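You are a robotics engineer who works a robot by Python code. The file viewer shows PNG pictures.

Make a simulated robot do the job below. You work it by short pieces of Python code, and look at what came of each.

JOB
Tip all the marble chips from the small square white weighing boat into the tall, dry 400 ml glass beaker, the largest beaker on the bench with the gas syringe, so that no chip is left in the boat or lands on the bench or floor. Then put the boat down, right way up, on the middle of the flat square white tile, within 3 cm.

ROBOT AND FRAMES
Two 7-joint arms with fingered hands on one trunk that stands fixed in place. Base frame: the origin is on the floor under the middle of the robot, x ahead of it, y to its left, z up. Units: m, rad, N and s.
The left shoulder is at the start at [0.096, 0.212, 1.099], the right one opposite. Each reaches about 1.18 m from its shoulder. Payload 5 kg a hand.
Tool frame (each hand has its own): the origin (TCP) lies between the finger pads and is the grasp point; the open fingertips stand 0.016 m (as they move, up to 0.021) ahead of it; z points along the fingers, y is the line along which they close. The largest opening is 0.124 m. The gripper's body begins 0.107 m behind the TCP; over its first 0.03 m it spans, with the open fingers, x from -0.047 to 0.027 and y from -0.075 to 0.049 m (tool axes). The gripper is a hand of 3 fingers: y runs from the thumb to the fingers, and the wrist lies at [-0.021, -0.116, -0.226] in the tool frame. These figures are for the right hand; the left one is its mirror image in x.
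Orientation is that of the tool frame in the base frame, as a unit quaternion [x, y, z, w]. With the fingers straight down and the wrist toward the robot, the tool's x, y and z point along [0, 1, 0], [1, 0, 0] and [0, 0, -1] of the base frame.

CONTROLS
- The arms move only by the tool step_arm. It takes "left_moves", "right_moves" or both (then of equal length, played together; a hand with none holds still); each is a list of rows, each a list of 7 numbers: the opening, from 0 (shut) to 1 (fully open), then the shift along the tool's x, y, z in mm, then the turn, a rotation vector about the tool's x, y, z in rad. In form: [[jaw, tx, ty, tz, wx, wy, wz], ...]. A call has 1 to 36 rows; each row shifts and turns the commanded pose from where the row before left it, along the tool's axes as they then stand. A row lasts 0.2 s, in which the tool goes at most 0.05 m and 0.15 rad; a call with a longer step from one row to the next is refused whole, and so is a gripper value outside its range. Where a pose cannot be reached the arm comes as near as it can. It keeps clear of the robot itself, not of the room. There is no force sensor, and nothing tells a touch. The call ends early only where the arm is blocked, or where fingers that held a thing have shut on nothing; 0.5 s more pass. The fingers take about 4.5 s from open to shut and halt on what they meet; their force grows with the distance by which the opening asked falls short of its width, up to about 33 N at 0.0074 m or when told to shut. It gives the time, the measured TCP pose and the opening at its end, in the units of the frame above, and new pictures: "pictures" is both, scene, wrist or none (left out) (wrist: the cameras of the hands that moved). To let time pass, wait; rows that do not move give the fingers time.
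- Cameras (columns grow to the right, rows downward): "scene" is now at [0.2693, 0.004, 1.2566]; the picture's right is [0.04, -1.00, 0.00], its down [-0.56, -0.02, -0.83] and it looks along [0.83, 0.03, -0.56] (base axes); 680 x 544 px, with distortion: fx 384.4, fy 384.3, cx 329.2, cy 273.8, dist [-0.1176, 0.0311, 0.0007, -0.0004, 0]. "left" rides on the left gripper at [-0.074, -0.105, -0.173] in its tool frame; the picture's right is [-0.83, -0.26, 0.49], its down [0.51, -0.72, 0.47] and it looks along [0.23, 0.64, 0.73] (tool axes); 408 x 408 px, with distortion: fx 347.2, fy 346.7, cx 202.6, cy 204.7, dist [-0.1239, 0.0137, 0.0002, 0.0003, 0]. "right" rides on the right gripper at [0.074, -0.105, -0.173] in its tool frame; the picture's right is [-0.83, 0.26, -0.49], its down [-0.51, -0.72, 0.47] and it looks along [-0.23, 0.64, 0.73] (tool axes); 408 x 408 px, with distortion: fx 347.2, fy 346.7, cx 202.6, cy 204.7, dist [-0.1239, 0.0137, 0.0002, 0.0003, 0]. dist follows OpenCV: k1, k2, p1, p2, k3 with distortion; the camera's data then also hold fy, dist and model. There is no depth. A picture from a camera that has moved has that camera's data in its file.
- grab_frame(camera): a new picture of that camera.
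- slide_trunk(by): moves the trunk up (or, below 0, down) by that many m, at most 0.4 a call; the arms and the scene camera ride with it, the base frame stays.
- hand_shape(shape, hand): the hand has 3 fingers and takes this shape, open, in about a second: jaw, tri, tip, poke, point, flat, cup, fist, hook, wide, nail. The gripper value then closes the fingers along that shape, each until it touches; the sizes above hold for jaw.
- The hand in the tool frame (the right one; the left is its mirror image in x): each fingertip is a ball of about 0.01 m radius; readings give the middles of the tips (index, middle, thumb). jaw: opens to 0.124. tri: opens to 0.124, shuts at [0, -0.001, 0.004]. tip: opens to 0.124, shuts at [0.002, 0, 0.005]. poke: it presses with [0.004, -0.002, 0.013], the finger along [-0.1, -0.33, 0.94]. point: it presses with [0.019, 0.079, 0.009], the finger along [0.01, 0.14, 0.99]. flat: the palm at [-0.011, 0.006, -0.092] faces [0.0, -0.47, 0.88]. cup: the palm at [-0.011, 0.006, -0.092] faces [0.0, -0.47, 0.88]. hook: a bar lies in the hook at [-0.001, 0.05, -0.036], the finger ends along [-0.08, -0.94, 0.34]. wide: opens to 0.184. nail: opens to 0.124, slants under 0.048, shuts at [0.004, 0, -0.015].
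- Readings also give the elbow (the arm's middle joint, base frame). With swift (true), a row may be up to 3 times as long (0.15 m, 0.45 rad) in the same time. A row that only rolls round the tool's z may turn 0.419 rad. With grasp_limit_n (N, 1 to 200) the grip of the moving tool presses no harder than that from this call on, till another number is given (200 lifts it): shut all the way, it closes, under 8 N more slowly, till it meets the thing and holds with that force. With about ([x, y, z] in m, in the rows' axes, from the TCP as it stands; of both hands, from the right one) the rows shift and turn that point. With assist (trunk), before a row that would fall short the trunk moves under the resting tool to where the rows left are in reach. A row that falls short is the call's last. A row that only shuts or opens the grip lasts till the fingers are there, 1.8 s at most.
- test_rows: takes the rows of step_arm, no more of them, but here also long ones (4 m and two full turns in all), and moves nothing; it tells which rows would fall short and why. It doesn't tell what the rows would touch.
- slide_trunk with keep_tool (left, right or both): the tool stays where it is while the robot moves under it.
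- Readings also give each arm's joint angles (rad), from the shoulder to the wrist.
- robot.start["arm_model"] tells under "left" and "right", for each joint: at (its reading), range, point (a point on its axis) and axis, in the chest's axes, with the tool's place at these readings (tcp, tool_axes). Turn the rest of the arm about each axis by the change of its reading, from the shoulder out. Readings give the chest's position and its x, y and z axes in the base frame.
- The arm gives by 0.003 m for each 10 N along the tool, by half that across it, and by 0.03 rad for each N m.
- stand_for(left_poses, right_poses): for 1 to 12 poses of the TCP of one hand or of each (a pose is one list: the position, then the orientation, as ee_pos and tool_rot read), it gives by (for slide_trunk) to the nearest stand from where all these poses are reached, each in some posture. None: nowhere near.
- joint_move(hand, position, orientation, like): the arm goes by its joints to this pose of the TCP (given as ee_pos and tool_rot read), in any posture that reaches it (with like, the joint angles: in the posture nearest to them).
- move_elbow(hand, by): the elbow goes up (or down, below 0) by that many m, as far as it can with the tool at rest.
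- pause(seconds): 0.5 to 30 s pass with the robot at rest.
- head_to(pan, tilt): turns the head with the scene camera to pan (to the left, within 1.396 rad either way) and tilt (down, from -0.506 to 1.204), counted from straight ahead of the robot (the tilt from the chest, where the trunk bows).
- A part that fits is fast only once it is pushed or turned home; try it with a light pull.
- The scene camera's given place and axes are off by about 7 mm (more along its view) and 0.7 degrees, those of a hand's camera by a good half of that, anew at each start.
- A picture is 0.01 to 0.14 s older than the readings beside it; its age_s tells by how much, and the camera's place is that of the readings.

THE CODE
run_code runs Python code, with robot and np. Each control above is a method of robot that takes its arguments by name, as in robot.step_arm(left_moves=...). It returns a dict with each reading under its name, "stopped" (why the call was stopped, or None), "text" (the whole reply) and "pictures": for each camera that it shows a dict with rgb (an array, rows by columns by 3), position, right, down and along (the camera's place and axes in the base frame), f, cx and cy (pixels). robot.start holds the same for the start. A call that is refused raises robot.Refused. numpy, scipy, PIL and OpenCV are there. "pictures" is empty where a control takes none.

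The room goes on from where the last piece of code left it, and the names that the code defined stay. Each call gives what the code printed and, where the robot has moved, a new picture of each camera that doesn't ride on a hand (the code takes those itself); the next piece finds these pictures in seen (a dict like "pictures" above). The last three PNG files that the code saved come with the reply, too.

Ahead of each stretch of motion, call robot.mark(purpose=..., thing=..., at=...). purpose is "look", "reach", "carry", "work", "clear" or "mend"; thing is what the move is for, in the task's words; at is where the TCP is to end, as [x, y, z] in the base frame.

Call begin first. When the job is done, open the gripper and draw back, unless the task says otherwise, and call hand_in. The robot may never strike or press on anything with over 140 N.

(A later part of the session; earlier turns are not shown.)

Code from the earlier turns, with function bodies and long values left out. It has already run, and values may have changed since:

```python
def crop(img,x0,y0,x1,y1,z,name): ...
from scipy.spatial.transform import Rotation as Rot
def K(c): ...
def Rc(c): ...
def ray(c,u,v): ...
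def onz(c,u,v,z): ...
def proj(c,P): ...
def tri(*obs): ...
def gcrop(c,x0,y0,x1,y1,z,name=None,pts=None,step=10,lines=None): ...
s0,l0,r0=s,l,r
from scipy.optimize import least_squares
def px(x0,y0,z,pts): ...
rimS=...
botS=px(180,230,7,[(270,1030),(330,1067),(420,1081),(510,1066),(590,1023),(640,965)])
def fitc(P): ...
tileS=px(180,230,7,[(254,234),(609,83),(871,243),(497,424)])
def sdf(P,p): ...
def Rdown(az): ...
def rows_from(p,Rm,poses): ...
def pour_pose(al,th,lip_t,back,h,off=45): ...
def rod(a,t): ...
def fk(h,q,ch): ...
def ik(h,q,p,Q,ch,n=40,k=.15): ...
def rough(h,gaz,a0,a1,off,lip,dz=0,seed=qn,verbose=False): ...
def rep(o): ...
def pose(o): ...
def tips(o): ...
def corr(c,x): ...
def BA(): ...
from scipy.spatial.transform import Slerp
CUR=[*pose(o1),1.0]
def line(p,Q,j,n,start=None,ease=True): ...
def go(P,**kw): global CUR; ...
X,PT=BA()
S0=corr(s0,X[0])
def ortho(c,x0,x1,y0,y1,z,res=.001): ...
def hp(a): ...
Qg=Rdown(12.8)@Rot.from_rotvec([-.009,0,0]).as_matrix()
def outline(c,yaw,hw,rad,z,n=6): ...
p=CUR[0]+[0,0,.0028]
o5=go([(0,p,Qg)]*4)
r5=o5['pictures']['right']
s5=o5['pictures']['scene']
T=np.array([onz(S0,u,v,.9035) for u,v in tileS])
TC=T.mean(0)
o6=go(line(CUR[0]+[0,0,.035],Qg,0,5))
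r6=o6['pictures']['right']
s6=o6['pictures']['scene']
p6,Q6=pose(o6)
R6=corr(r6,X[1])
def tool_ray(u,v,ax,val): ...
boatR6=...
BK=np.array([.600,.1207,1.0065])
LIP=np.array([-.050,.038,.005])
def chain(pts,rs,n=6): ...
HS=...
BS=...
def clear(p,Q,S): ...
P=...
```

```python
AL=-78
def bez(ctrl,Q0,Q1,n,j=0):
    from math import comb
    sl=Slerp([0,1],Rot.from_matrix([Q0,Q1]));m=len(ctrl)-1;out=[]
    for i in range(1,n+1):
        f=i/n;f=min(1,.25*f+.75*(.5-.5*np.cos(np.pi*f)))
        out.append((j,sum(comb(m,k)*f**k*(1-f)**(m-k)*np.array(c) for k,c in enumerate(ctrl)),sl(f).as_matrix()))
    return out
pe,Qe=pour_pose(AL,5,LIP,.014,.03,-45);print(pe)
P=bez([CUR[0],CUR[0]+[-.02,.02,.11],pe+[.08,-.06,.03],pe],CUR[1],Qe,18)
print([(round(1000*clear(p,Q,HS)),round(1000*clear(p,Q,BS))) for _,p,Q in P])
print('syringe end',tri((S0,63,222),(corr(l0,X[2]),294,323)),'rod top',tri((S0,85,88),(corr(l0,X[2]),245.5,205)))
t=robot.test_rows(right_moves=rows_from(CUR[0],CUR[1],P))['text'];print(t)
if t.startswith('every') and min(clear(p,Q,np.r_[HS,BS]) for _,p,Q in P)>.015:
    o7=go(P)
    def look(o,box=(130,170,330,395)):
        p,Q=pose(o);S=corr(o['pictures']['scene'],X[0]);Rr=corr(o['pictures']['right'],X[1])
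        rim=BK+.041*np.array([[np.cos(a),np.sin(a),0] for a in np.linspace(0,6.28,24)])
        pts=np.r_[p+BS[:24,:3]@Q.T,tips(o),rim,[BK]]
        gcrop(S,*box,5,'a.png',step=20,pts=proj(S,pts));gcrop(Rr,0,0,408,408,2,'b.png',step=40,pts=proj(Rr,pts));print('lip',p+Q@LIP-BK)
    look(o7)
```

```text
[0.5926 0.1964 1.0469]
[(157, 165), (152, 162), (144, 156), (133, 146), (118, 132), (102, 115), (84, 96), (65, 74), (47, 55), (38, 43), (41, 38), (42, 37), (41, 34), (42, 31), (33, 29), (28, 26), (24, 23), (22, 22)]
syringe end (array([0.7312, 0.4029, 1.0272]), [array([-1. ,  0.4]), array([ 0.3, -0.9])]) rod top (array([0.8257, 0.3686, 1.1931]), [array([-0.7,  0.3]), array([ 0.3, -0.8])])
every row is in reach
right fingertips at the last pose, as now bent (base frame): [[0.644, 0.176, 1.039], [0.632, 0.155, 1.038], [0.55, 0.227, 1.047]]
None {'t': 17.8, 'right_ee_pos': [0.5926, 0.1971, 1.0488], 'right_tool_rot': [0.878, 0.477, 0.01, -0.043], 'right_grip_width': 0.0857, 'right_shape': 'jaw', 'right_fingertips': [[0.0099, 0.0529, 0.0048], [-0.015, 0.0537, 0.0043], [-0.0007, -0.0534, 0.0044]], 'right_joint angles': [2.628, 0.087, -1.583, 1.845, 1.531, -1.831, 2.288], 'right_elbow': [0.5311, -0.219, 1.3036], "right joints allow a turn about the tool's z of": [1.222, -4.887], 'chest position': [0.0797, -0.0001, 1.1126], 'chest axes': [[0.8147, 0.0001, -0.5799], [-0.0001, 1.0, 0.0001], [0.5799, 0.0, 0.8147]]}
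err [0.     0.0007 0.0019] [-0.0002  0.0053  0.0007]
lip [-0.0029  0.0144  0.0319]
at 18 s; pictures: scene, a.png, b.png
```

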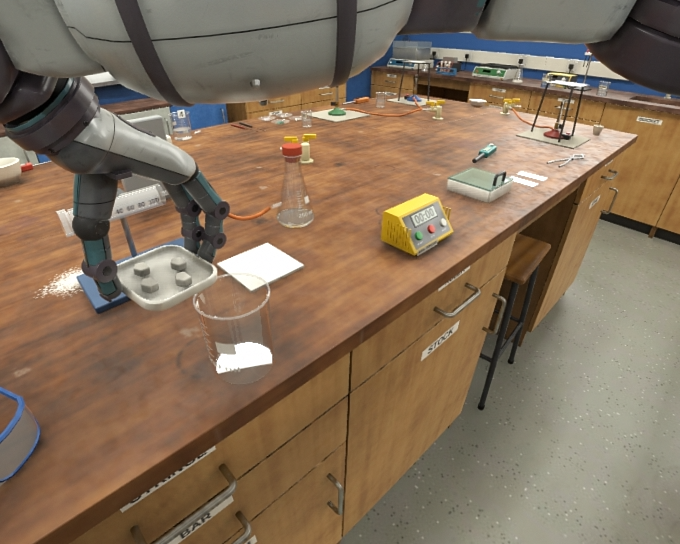

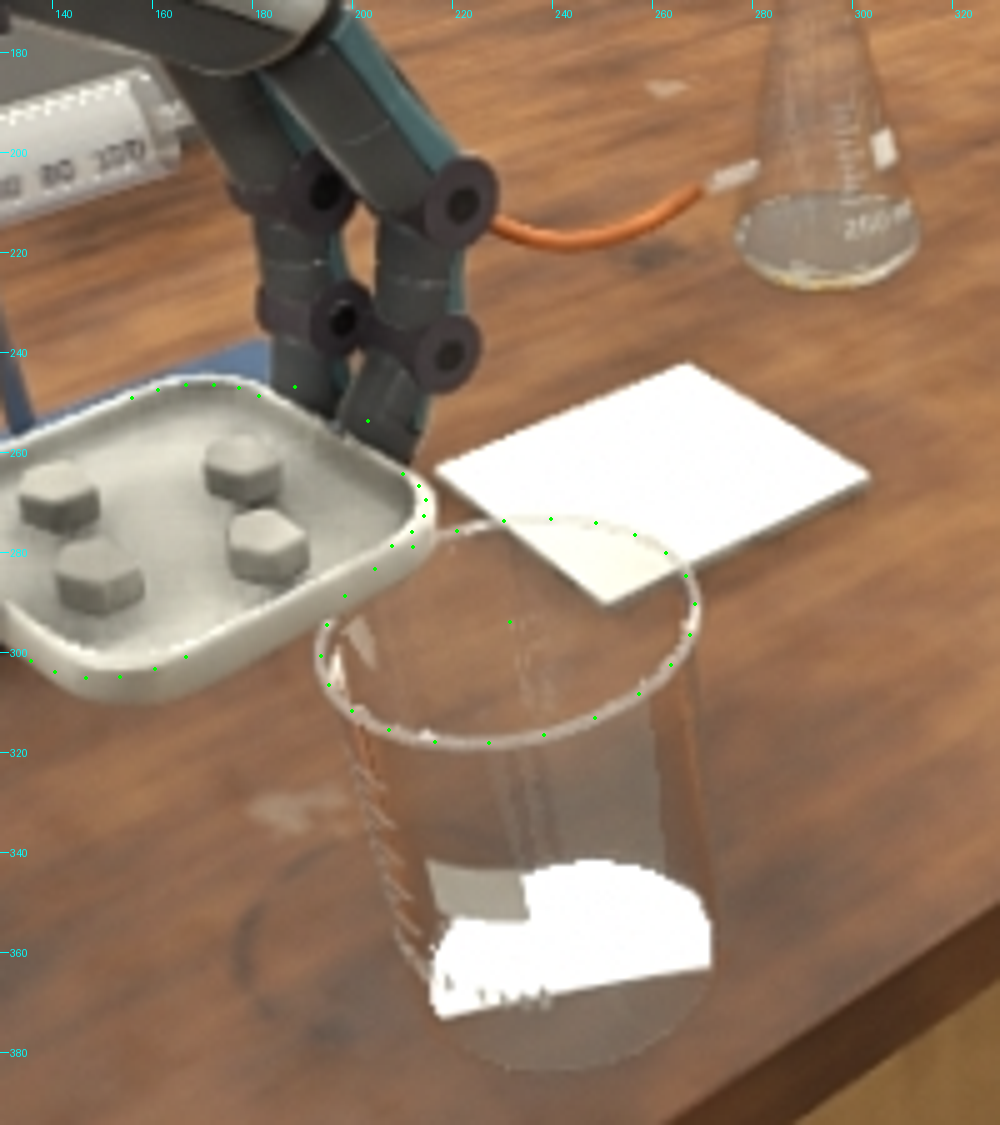

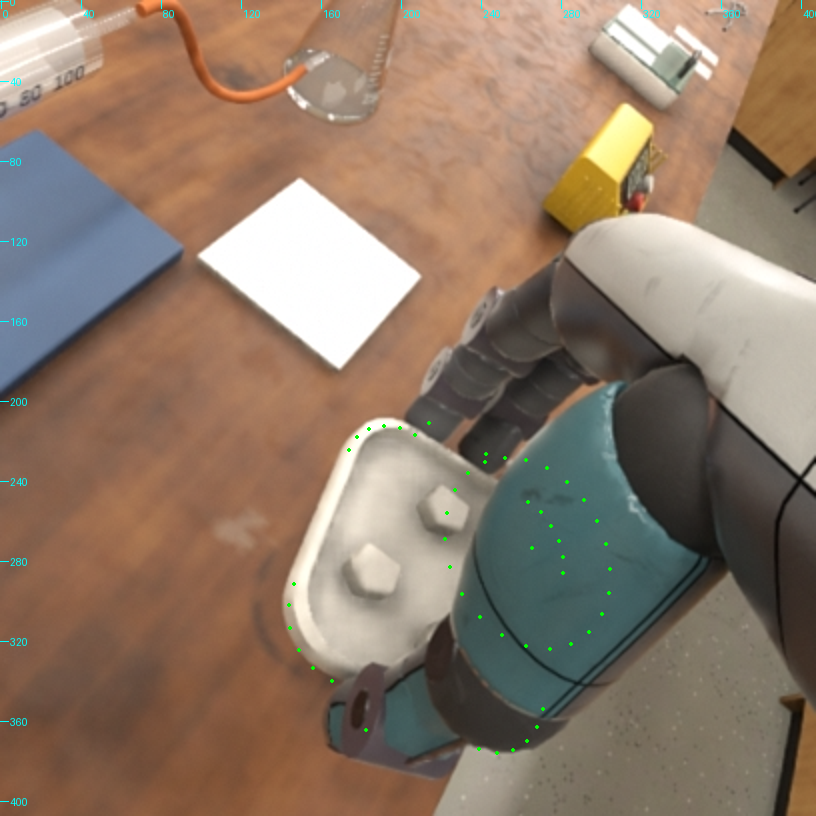

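```python
p7,Q7=pose(o7);S7=corr(o7['pictures']['scene'],X[0])
for uv in[(219.5,240),(222.5,210),(194,172)]:
    o_=Q7.T@(S7['position']-p7);d=Q7.T@ray(S7,*uv);print(o_+d*(-.027-o_[0])/d[0])
R7=corr(o7['pictures']['right'],X[1]);print(np.array([onz(R7,u,v,.9035) for u,v in[(98.5,127.5),(149.5,88.5),(210,138),(169,184)]]).mean(0))
def pp(th):
    h=np.interp(th,[5,45,80,90,105,120,135,150],[.03,.018,.016,.019,.027,.038,.05,.06])
    b=np.interp(th,[5,80,105,120,150],[.014,.014,.009,.005,.002])
    return (0,*pour_pose(AL,th,LIP,b,h,-45))
print([(th,round(1000*clear(*pp(th)[1:],HS)),round(1000*clear(*pp(th)[1:],BS))) for th in range(5,151,10)])
robot.mark(purpose='work',thing='tip marble chips into the beaker',at=pp(115)[1].tolist())
o8=go([pp(th) for th in np.linspace(5,65,19)[1:]]);look(o8)
```

```text
[-0.027   0.0687 -0.0118]
[-0.027   0.0757 -0.046 ]
[-0.027   0.0429 -0.0961]
[0.8212 0.1392 0.9035]
[(5, 22, 22), (15, 22, 21), (25, 21, 21), (35, 20, 20), (45, 18, 20), (55, 19, 21), (65, 17, 22), (75, 13, 22), (85, 11, 25), (95, 10, 31), (105, 8, 38), (115, 8, 47), (125, 7, 53), (135, 5, 60), (145, -1, 65)]
None {'t': 21.8, 'right_ee_pos': [0.6036, 0.158, 1.0831], 'right_tool_rot': [0.743, 0.399, 0.151, -0.516], 'right_grip_width': 0.0857, 'right_shape': 'jaw', 'right_fingertips': [[0.0099, 0.0529, 0.0048], [-0.015, 0.0537, 0.0043], [-0.0007, -0.0534, 0.0044]], 'right_joint angles': [2.231, 0.618, -1.279, 2.149, 1.443, -1.129, 2.436], 'right_elbow': [0.5065, -0.4602, 1.1255], "right joints allow a turn about the tool's z of": [1.745, -6.283], 'chest position': [0.0805, 0.0007, 1.1096], 'chest axes': [[0.8139, 0.0001, -0.581], [0.0, 1.0, 0.0001], [0.581, -0.0001, 0.8139]]}
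err [0.0027 0.0006 0.0012] [-0.0009  0.0071 -0.0046]
lip [-0.0007  0.0142  0.0181]
at 22 s; pictures: scene, a.png, b.png
```

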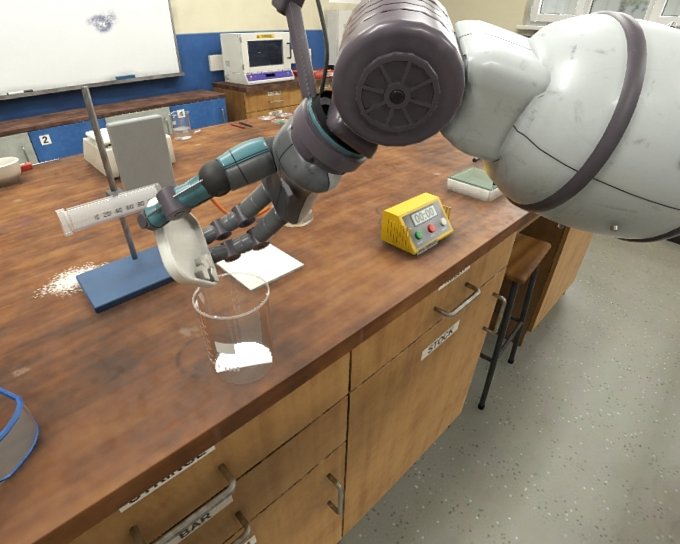

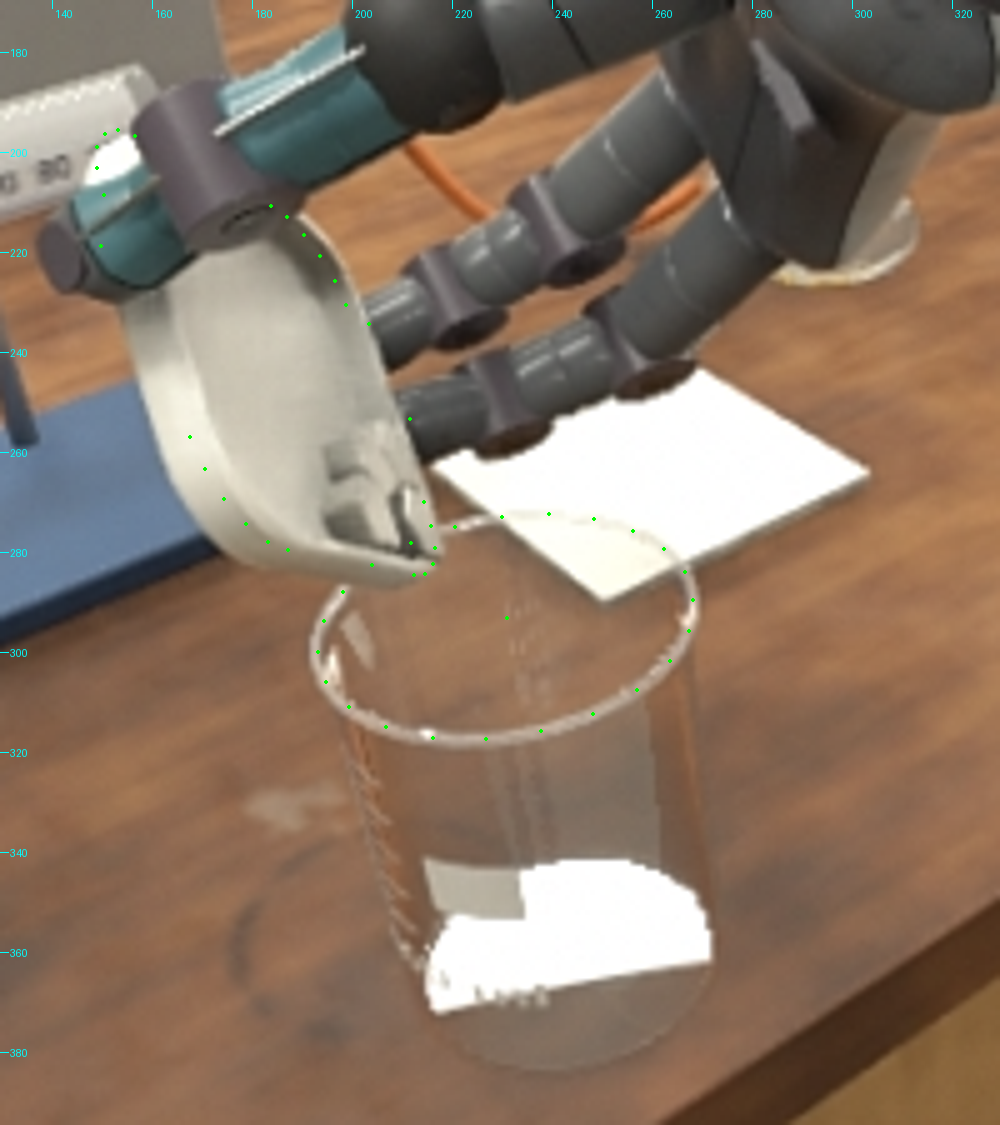

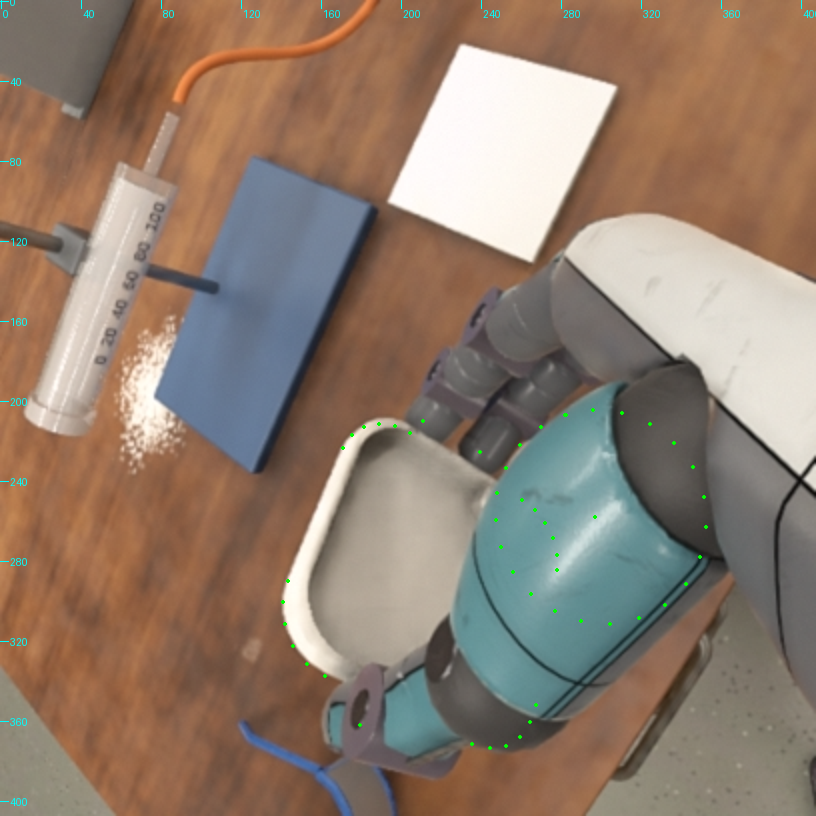

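```python
def intool(o):
    p,Q=pose(o);c=corr(o['pictures']['scene'],X[0]);c['position']=Q.T@(c['position']-p)
    for k in('right','down','along'): c[k]=Q.T@c[k]
    return c
T7,T8=intool(o7),intool(o8)
print(tri((T7,219.5,240),(T8,231,257.5)),tri((T7,222.5,210),(T8,260,245.5)))
HS=np.array(chain([(-.015,.054,.004),(-.016,.066,-.014),(-.017,.073,-.046),(-.02,.042,-.095),(-.015,-.04,-.135),(-.021,-.083,-.18),(-.021,-.116,-.226)],[.01,.014,.016,.019,.035,.05,.06])+chain([(0,-.054,.004),(0,-.065,-.02),(0,-.06,-.06),(0,-.04,-.11)],[.011,.016,.018,.025]))
print([(th,round(1000*clear(*pp(th)[1:],HS))) for th in range(65,151,5)])
gcrop(o8['pictures']['scene'],165,225,245,300,12,'a.png')
```

```text
(array([-0.0239,  0.0713, -0.0095]), [array([0.1, 0.1]), array([ 0.1, -0.1])]) (array([-0.0255,  0.0769, -0.0453]), [array([-0.1, -0.2]), array([-0.1,  0.2])])
[(65, 15), (70, 13), (75, 11), (80, 9), (85, 9), (90, 8), (95, 7), (100, 7), (105, 7), (110, 7), (115, 7), (120, 7), (125, 6), (130, 5), (135, 3), (140, 1), (145, -1), (150, -4)]
at 22 s; pictures: a.png
```

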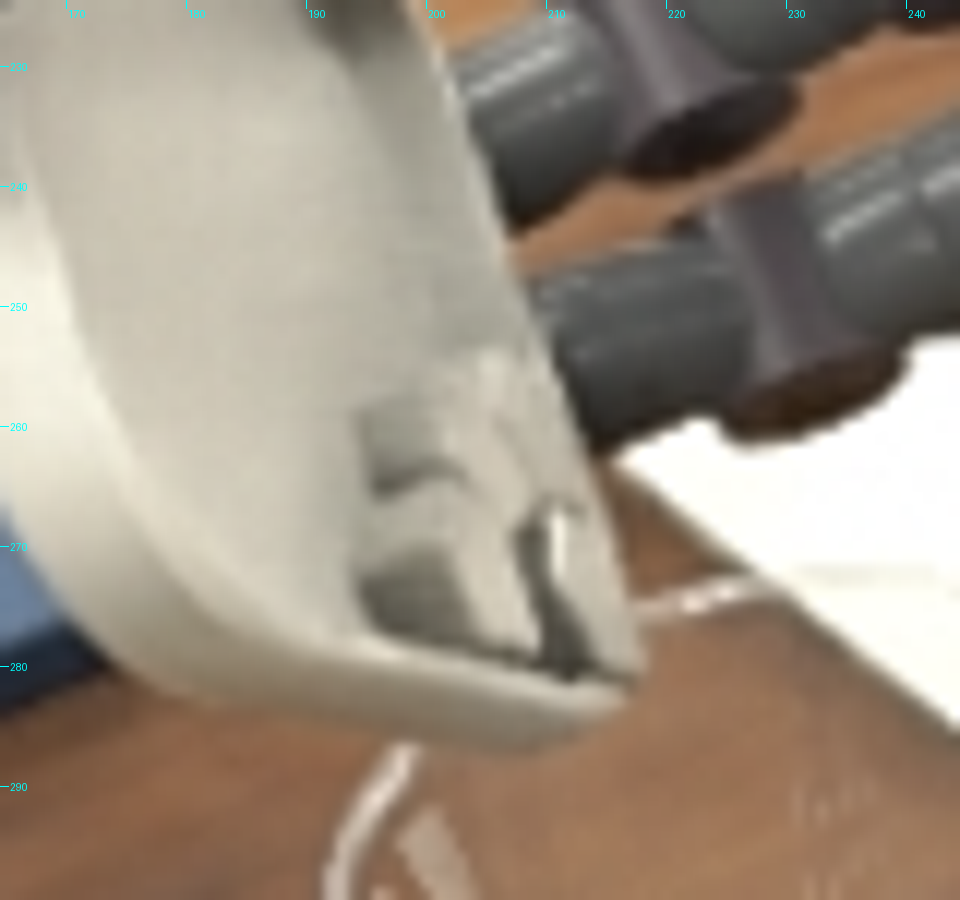

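```python
def pp(th):
    h=np.interp(th,[5,45,65,80,90,105,120,135,150],[.03,.02,.017,.018,.022,.031,.042,.055,.067])
    b=np.interp(th,[5,65,90,105,120,150],[.014,.014,.011,.008,.005,.002])
    return (0,*pour_pose(AL,th,LIP,b,h,-45))
o9=go([pp(th) for th in np.linspace(65,107,18)[1:]]);look(o9)
gcrop(o9['pictures']['scene'],180,230,300,395,7,'c.png')
```

```text
None {'t': 25.6, 'right_ee_pos': [0.6122, 0.109, 1.0981], 'right_tool_rot': [-0.523, -0.282, -0.228, 0.771], 'right_grip_width': 0.0857, 'right_shape': 'jaw', 'right_fingertips': [[0.0099, 0.0529, 0.0048], [-0.015, 0.0537, 0.0043], [-0.0007, -0.0534, 0.0044]], 'right_joint angles': [1.782, 0.829, -1.103, 2.215, 1.51, -0.463, 2.32], 'right_elbow': [0.422, -0.5434, 0.975], "right joints allow a turn about the tool's z of": [1.92, -6.283], 'chest position': [0.0806, 0.0008, 1.1097], 'chest axes': [[0.8139, 0.0, -0.5811], [0.0, 1.0, 0.0], [0.5811, -0.0001, 0.8139]]}
err [0.0007 0.0016 0.0011] [ 0.0005  0.0034 -0.0015]
lip [-0.001   0.0091  0.0336]
at 26 s; pictures: scene, a.png, b.png, c.png
```

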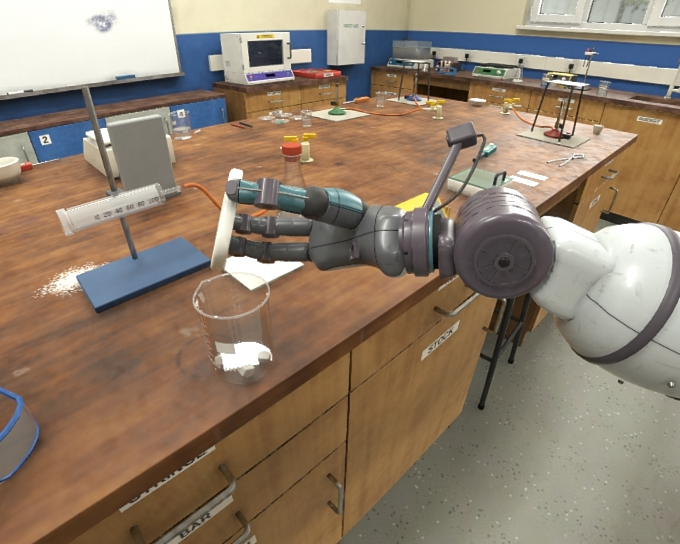

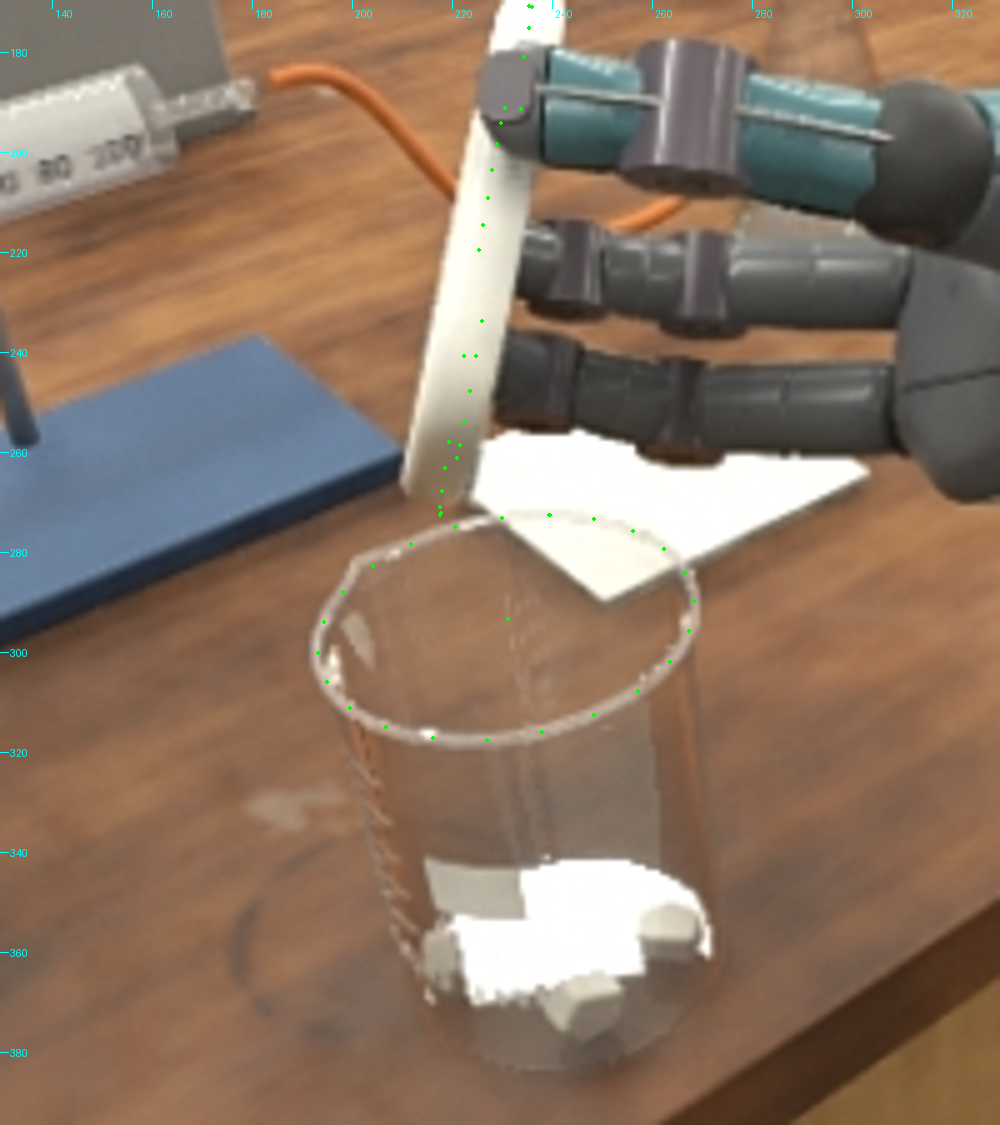

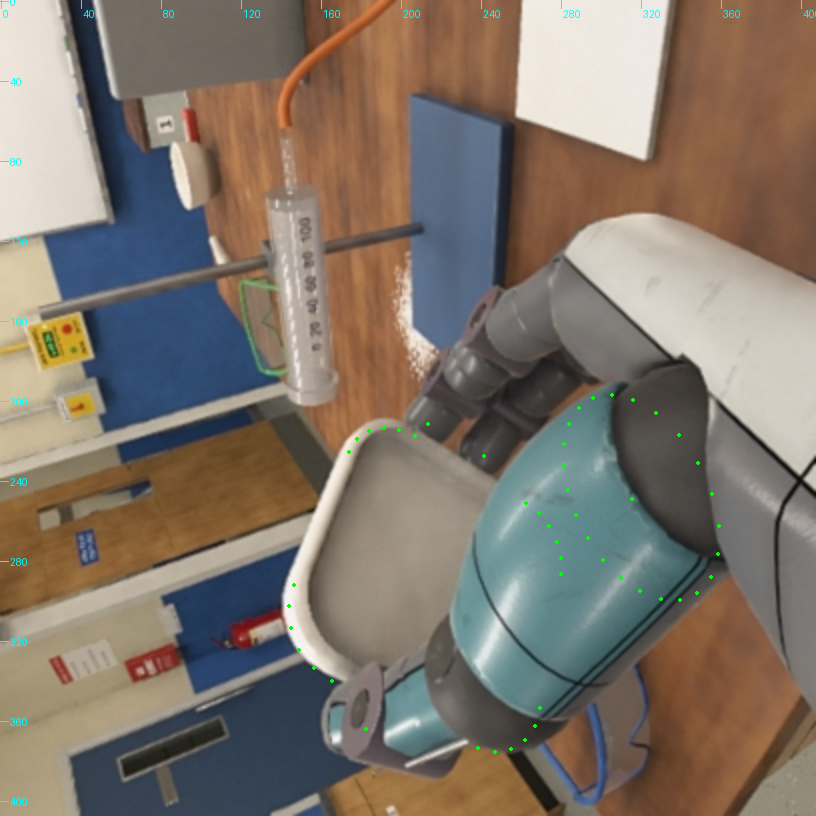

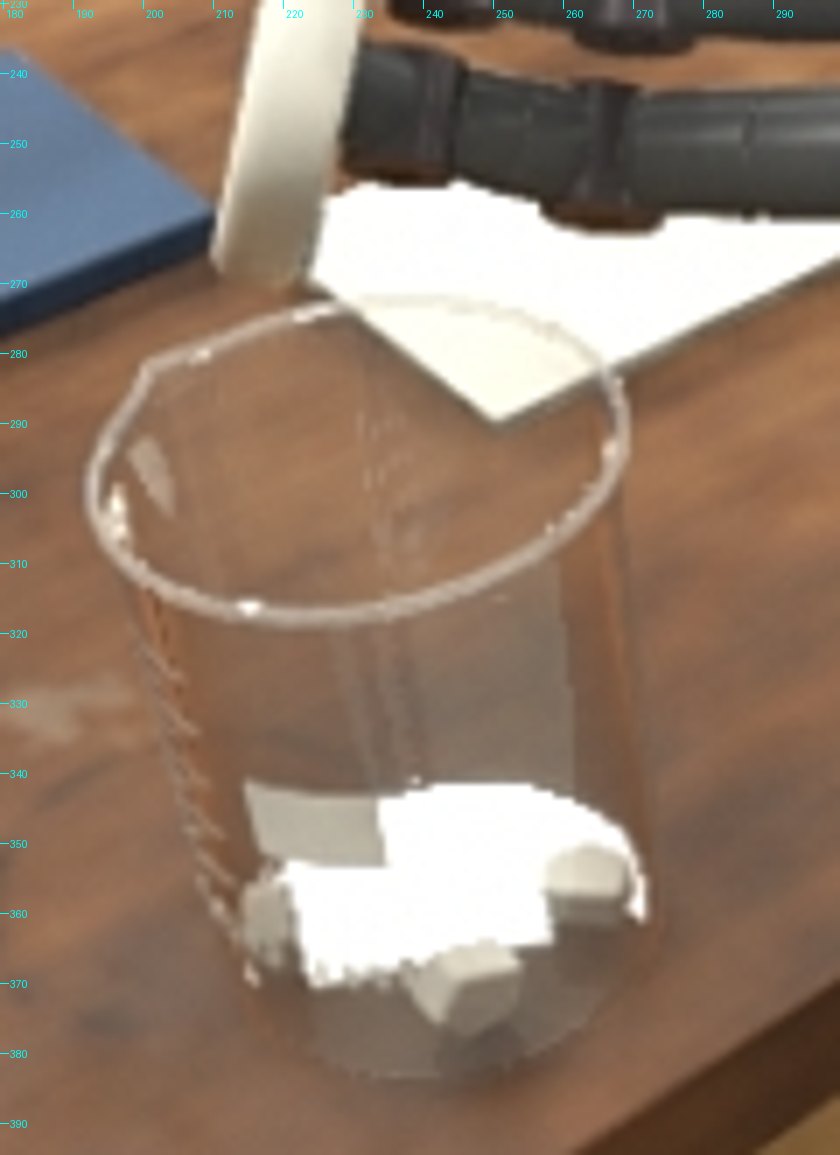

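```python
o10=go([pp(th) for th in np.linspace(107,125,9)[1:]]);look(o10)
gcrop(o10['pictures']['scene'],180,230,300,395,7,'c.png')
```

```text
None {'t': 27.7, 'right_ee_pos': [0.6189, 0.0891, 1.102], 'right_tool_rot': [-0.406, -0.218, -0.251, 0.851], 'right_grip_width': 0.0874, 'right_shape': 'jaw', 'right_fingertips': [[0.0078, 0.0516, 0.0053], [-0.0163, 0.0545, 0.0057], [0.0, -0.0536, 0.0047]], 'right_joint angles': [1.536, 0.799, -0.981, 2.199, 1.791, -0.239, 2.012], 'right_elbow': [0.3895, -0.5342, 0.9006], "right joints allow a turn about the tool's z of": [2.094, 0.0], 'chest position': [0.0806, 0.0009, 1.1094], 'chest axes': [[0.8138, 0.0, -0.5812], [0.0, 1.0, 0.0], [0.5812, 0.0, 0.8138]]}
err [0.0033 0.0012 0.0011] [ 0.0008  0.005  -0.0001]
lip [0.0021 0.0056 0.0475]
at 28 s; pictures: scene, a.png, b.png, c.png
```

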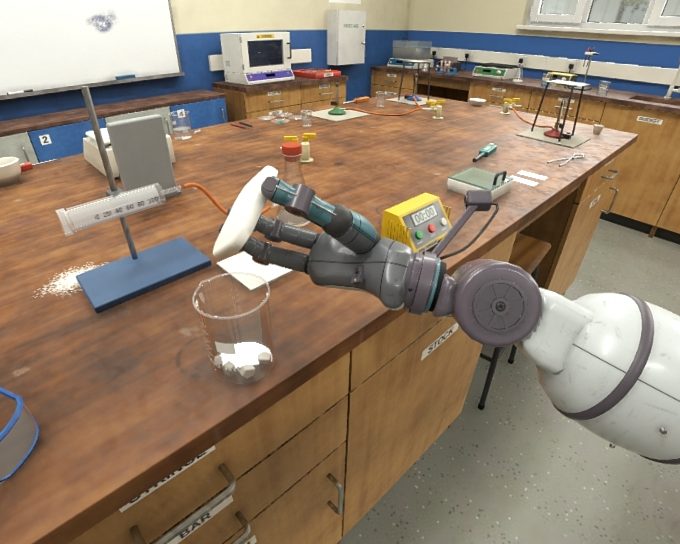

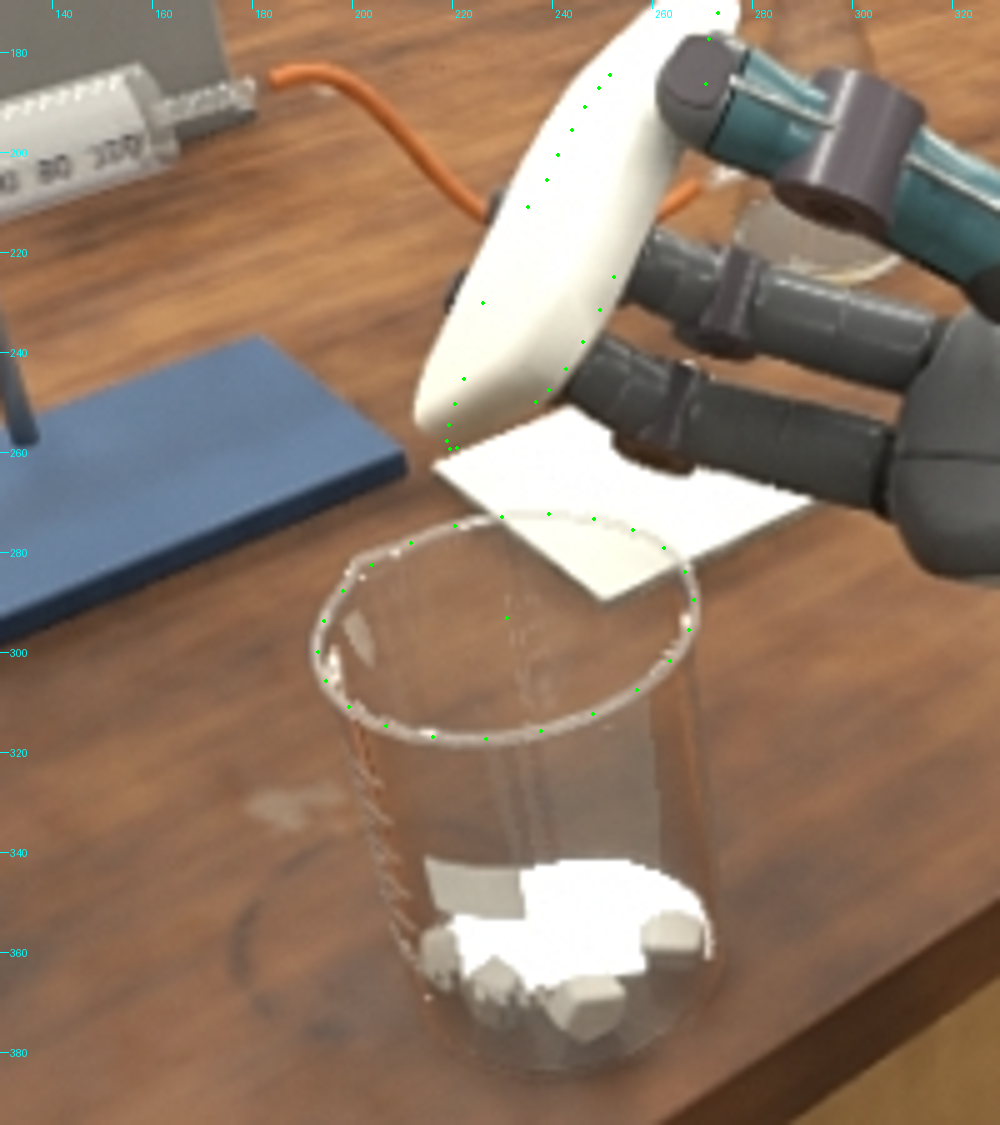

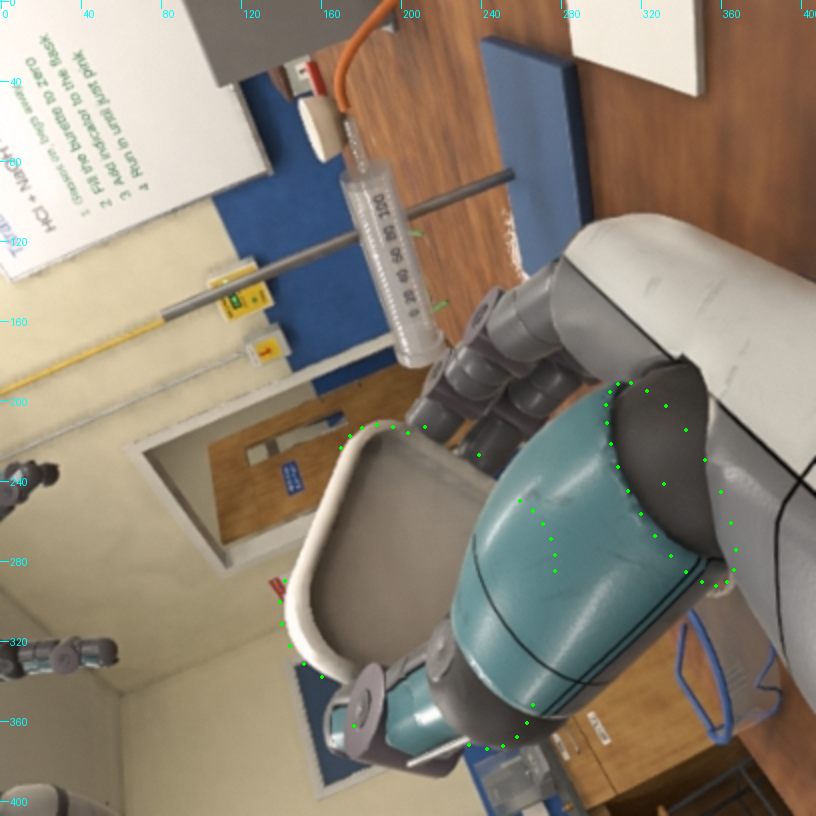

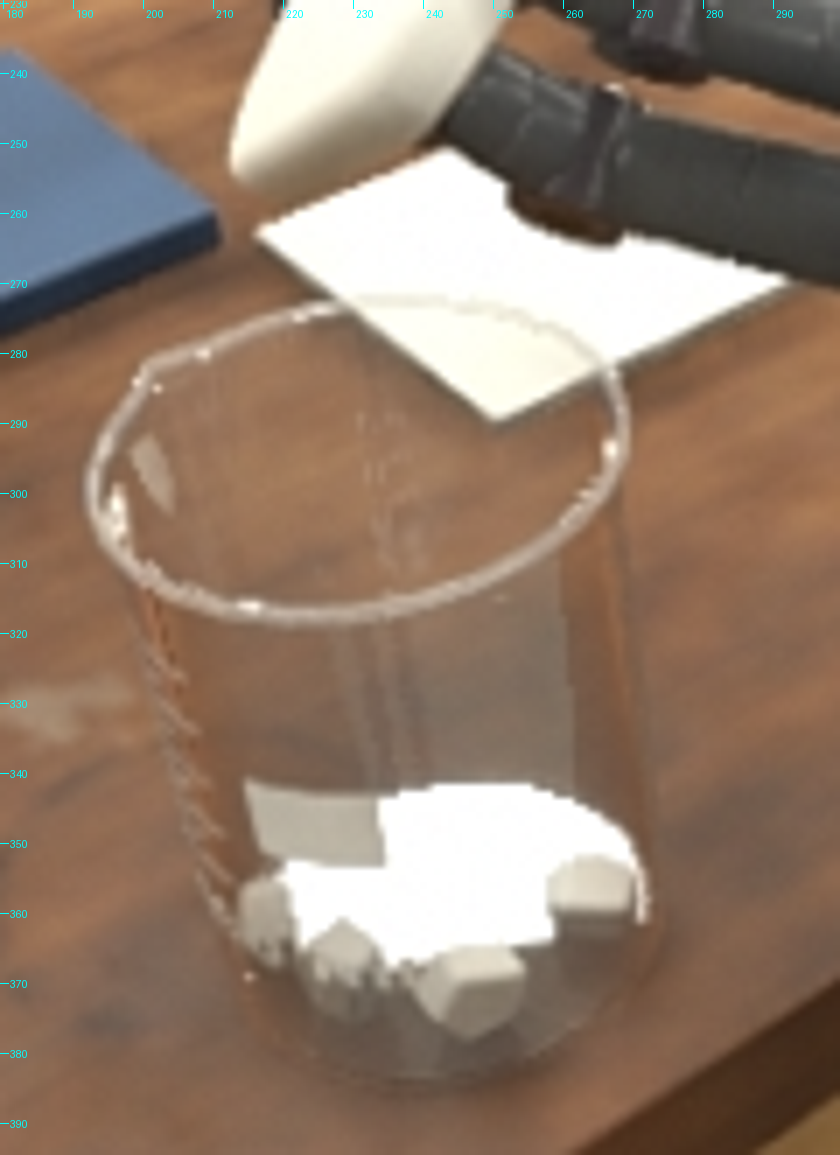

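```python
TC=np.array([.8217,.140,.9035]);Qt=Rdown(5)@Rot.from_rotvec([-.009,0,0]).as_matrix()
pt=TC+Qt[:,0]*.0124;pt[2]=.9195;pt[:2]-=[.001,.0005]
P=bez([CUR[0],CUR[0]+[.03,0,.04],pt+[-.02,0,.17],pt+[0,0,.02]],CUR[1],Qt,26)
rows=np.array(rows_from(CUR[0],CUR[1],P));print(np.linalg.norm(rows[:,4:],axis=1).max(),np.linalg.norm(rows[:,1:4],axis=1).max())
cl=[round(1000*clear(p,Q,np.r_[HS,BS])) for _,p,Q in P];print(cl,round(1000*clear(CUR[0],CUR[1],HS)))
print(np.array([p+Q@[-.021,-.116,-.226] for _,p,Q in P[::3]]))
t=robot.test_rows(right_moves=rows.tolist())['text'];print(t)
if t.startswith('every') and min(cl)>=9:
    robot.mark(purpose='carry',thing='weighing boat onto the white tile',at=pt.tolist())
    o11=go(P);look(o11,(190,180,340,320))
```

```text
0.12289214108940152 18.80965331715387
[12, 16, 23, 30, 38, 47, 45, 44, 45, 49, 54, 59, 61, 64, 70, 77, 85, 86, 86, 87, 89, 93, 95, 97, 98, 97] 8
[[ 0.5706 -0.1528  1.0327]
 [ 0.5897 -0.1599  1.0681]
 [ 0.6219 -0.1595  1.123 ]
 [ 0.6617 -0.1383  1.1843]
 [ 0.6979 -0.0911  1.2325]
 [ 0.7198 -0.0265  1.2506]
 [ 0.7241  0.0382  1.2357]
 [ 0.7162  0.0876  1.2017]
 [ 0.7061  0.1159  1.1708]]
every row is in reach
right fingertips at the last pose, as now bent (base frame): [[0.872, 0.164, 0.934], [0.876, 0.141, 0.934], [0.768, 0.147, 0.935]]
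None {'t': 33.2, 'right_ee_pos': [0.8223, 0.1529, 0.9396], 'right_tool_rot': [0.677, 0.736, 0.001, 0.0], 'right_grip_width': 0.0879, 'right_shape': 'jaw', 'right_fingertips': [[0.0092, 0.0518, 0.0052], [-0.0151, 0.0542, 0.0048], [0.0, -0.0536, 0.0047]], 'right_joint angles': [2.328, 0.255, -1.613, 1.58, 1.084, -1.365, 1.306], 'right_elbow': [0.5642, -0.2995, 1.162], "right joints allow a turn about the tool's z of": [2.269, -2.793], 'chest position': [0.0806, 0.001, 1.1099], 'chest axes': [[0.8139, -0.0001, -0.581], [0.0, 1.0, -0.0001], [0.581, 0.0001, 0.8139]]}
err [0.0027 0.001  0.0001] [ 0.0007  0.0076 -0.0038]
lip [ 0.2643 -0.0145 -0.0719]
at 33 s; pictures: scene, a.png, b.png
```

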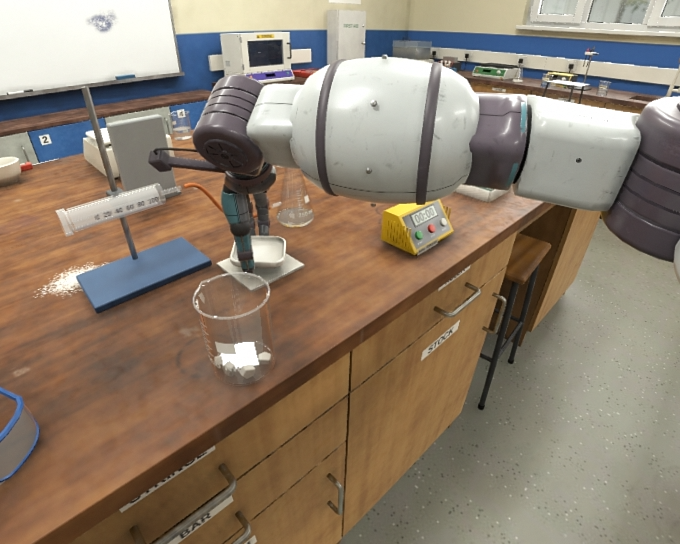

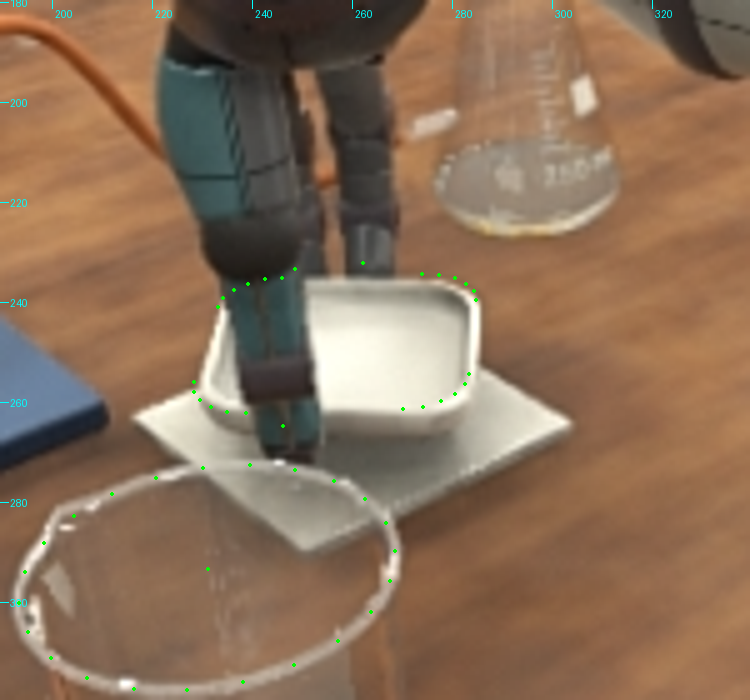

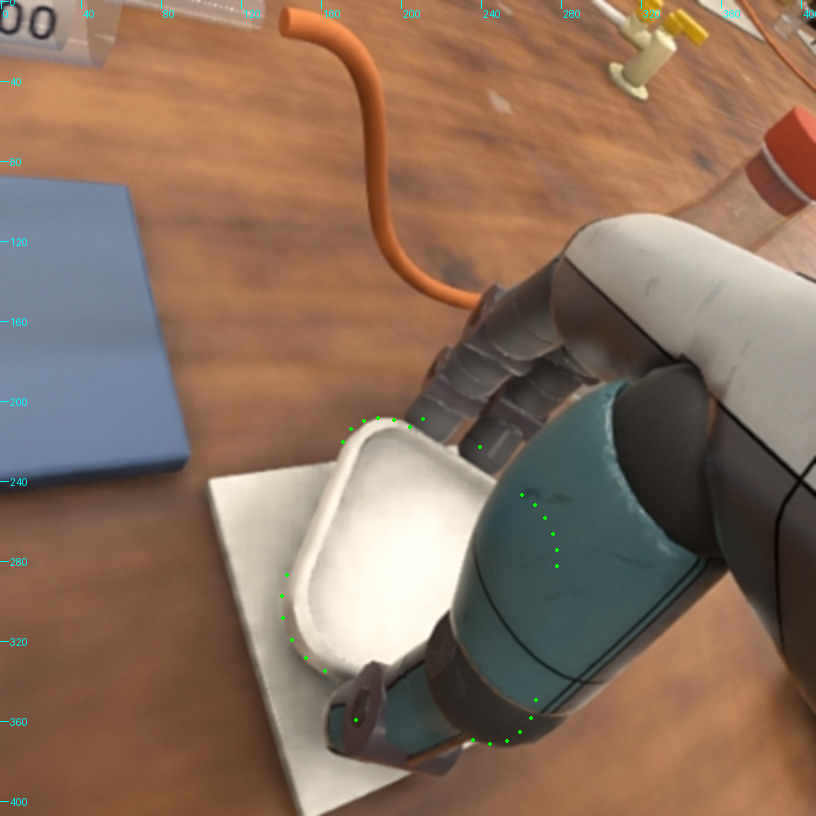

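```python
pd_=pt+[0,0,.0003]
o12=go(line(pd_,Qt,0,5))
robot.mark(purpose='clear',thing='weighing boat',at=[.77,-.06,1.12])
o13=go([(.74,pd_,Qt),(.82,pd_+[0,0,.001],Qt),(.9,pd_+[0,0,.002],Qt),(.9,pd_+[0,0,.002],Qt)])
gcrop(o13['pictures']['scene'],190,200,330,320,6,'a.png');gcrop(o13['pictures']['right'],0,0,408,408,2,'b.png',step=40)
```

```text
None {'t': 34.7, 'right_ee_pos': [0.821, 0.1511, 0.9217], 'right_tool_rot': [0.677, 0.736, 0.001, 0.002], 'right_grip_width': 0.088, 'right_shape': 'jaw', 'right_fingertips': [[0.0092, 0.0518, 0.0052], [-0.0153, 0.0535, 0.0052], [0.0, -0.0536, 0.0047]], 'right_joint angles': [2.314, 0.257, -1.63, 1.585, 1.063, -1.349, 1.321], 'right_elbow': [0.5678, -0.2959, 1.1534], "right joints allow a turn about the tool's z of": [2.269, -2.793], 'chest position': [0.08, 0.0009, 1.1094], 'chest axes': [[0.8141, 0.0, -0.5808], [0.0, 1.0, 0.0], [0.5808, 0.0, 0.8141]]}
err [ 0.0014 -0.0008  0.0019] [-0.002   0.0047 -0.0038]
None {'t': 36.8, 'right_ee_pos': [0.8214, 0.1509, 0.9216], 'right_tool_rot': [0.677, 0.736, 0.001, 0.001], 'right_grip_width': 0.1146, 'right_shape': 'jaw', 'right_fingertips': [[0.009, 0.0651, 0.0051], [-0.0164, 0.0687, 0.0056], [0.0002, -0.0662, 0.0045]], 'right_joint angles': [2.314, 0.257, -1.628, 1.585, 1.063, -1.351, 1.321], 'right_elbow': [0.5678, -0.2959, 1.1534], "right joints allow a turn about the tool's z of": [2.269, -2.793], 'chest position': [0.0807, 0.0009, 1.1092], 'chest axes': [[0.8136, 0.0, -0.5814], [0.0, 1.0, 0.0], [0.5814, 0.0, 0.8136]]}
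err [ 0.0018 -0.001  -0.0002] [-0.0006  0.0061 -0.0038]
at 37 s; pictures: scene, a.png, b.png
```

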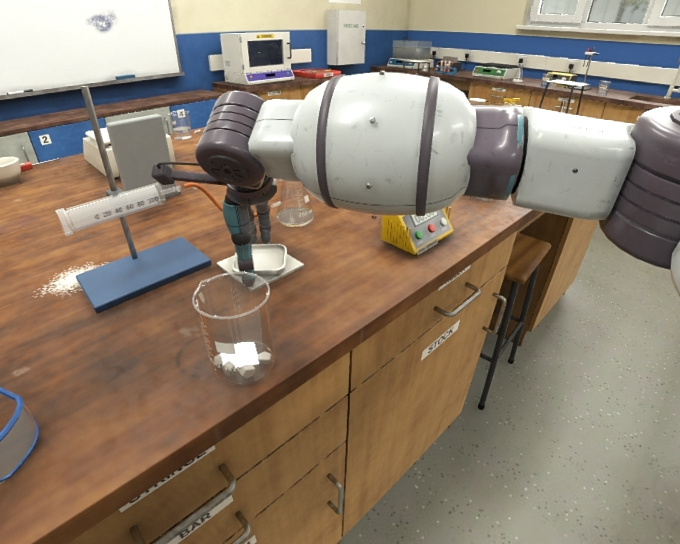

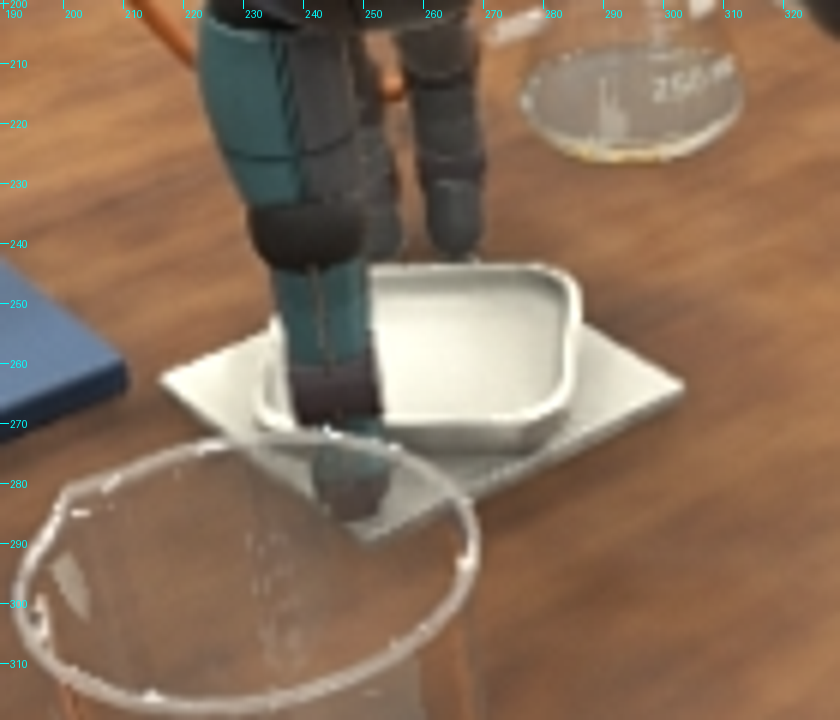

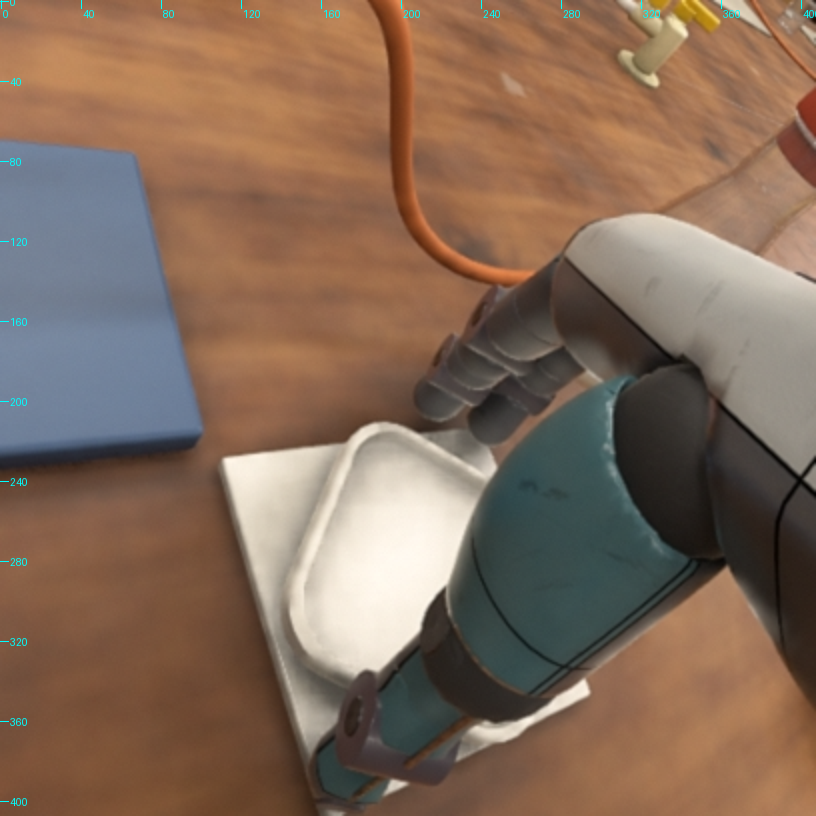

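```python
pe=np.array([.78,.03,1.10]);robot.mark(purpose='clear',thing='weighing boat',at=pe.tolist())
o14=go(bez([CUR[0],CUR[0]+[0,0,.08],CUR[0]+[0,-.02,.16],pe],CUR[1],CUR[1],10,j=1))
S=corr(o14['pictures']['scene'],X[0])
gcrop(S,180,225,315,395,7,'a.png',pts=proj(S,outline(TC,np.radians(5),.045,.02,.9135)));gcrop(o14['pictures']['right'],0,0,408,408,2,'b.png',step=40)
```

```text
None {'t': 39.3, 'right_ee_pos': [0.7814, 0.0293, 1.0982], 'right_tool_rot': [0.677, 0.736, 0.001, 0.001], 'right_grip_width': 0.1162, 'right_shape': 'jaw', 'right_fingertips': [[0.0089, 0.0726, 0.0049], [-0.017, 0.072, 0.005], [0.0001, -0.0724, 0.0019]], 'right_joint angles': [2.501, 0.494, -1.489, 1.74, 1.281, -1.492, 1.171], 'right_elbow': [0.5134, -0.4073, 1.2353], "right joints allow a turn about the tool's z of": [2.443, -2.793], 'chest position': [0.0806, 0.0007, 1.1101], 'chest axes': [[0.814, 0.0001, -0.5808], [0.0, 1.0, 0.0002], [0.5808, -0.0002, 0.814]]}
err [ 0.0014 -0.0007 -0.0018] [-0.0006  0.0061 -0.0038]
at 39 s; pictures: scene, a.png, b.png
```

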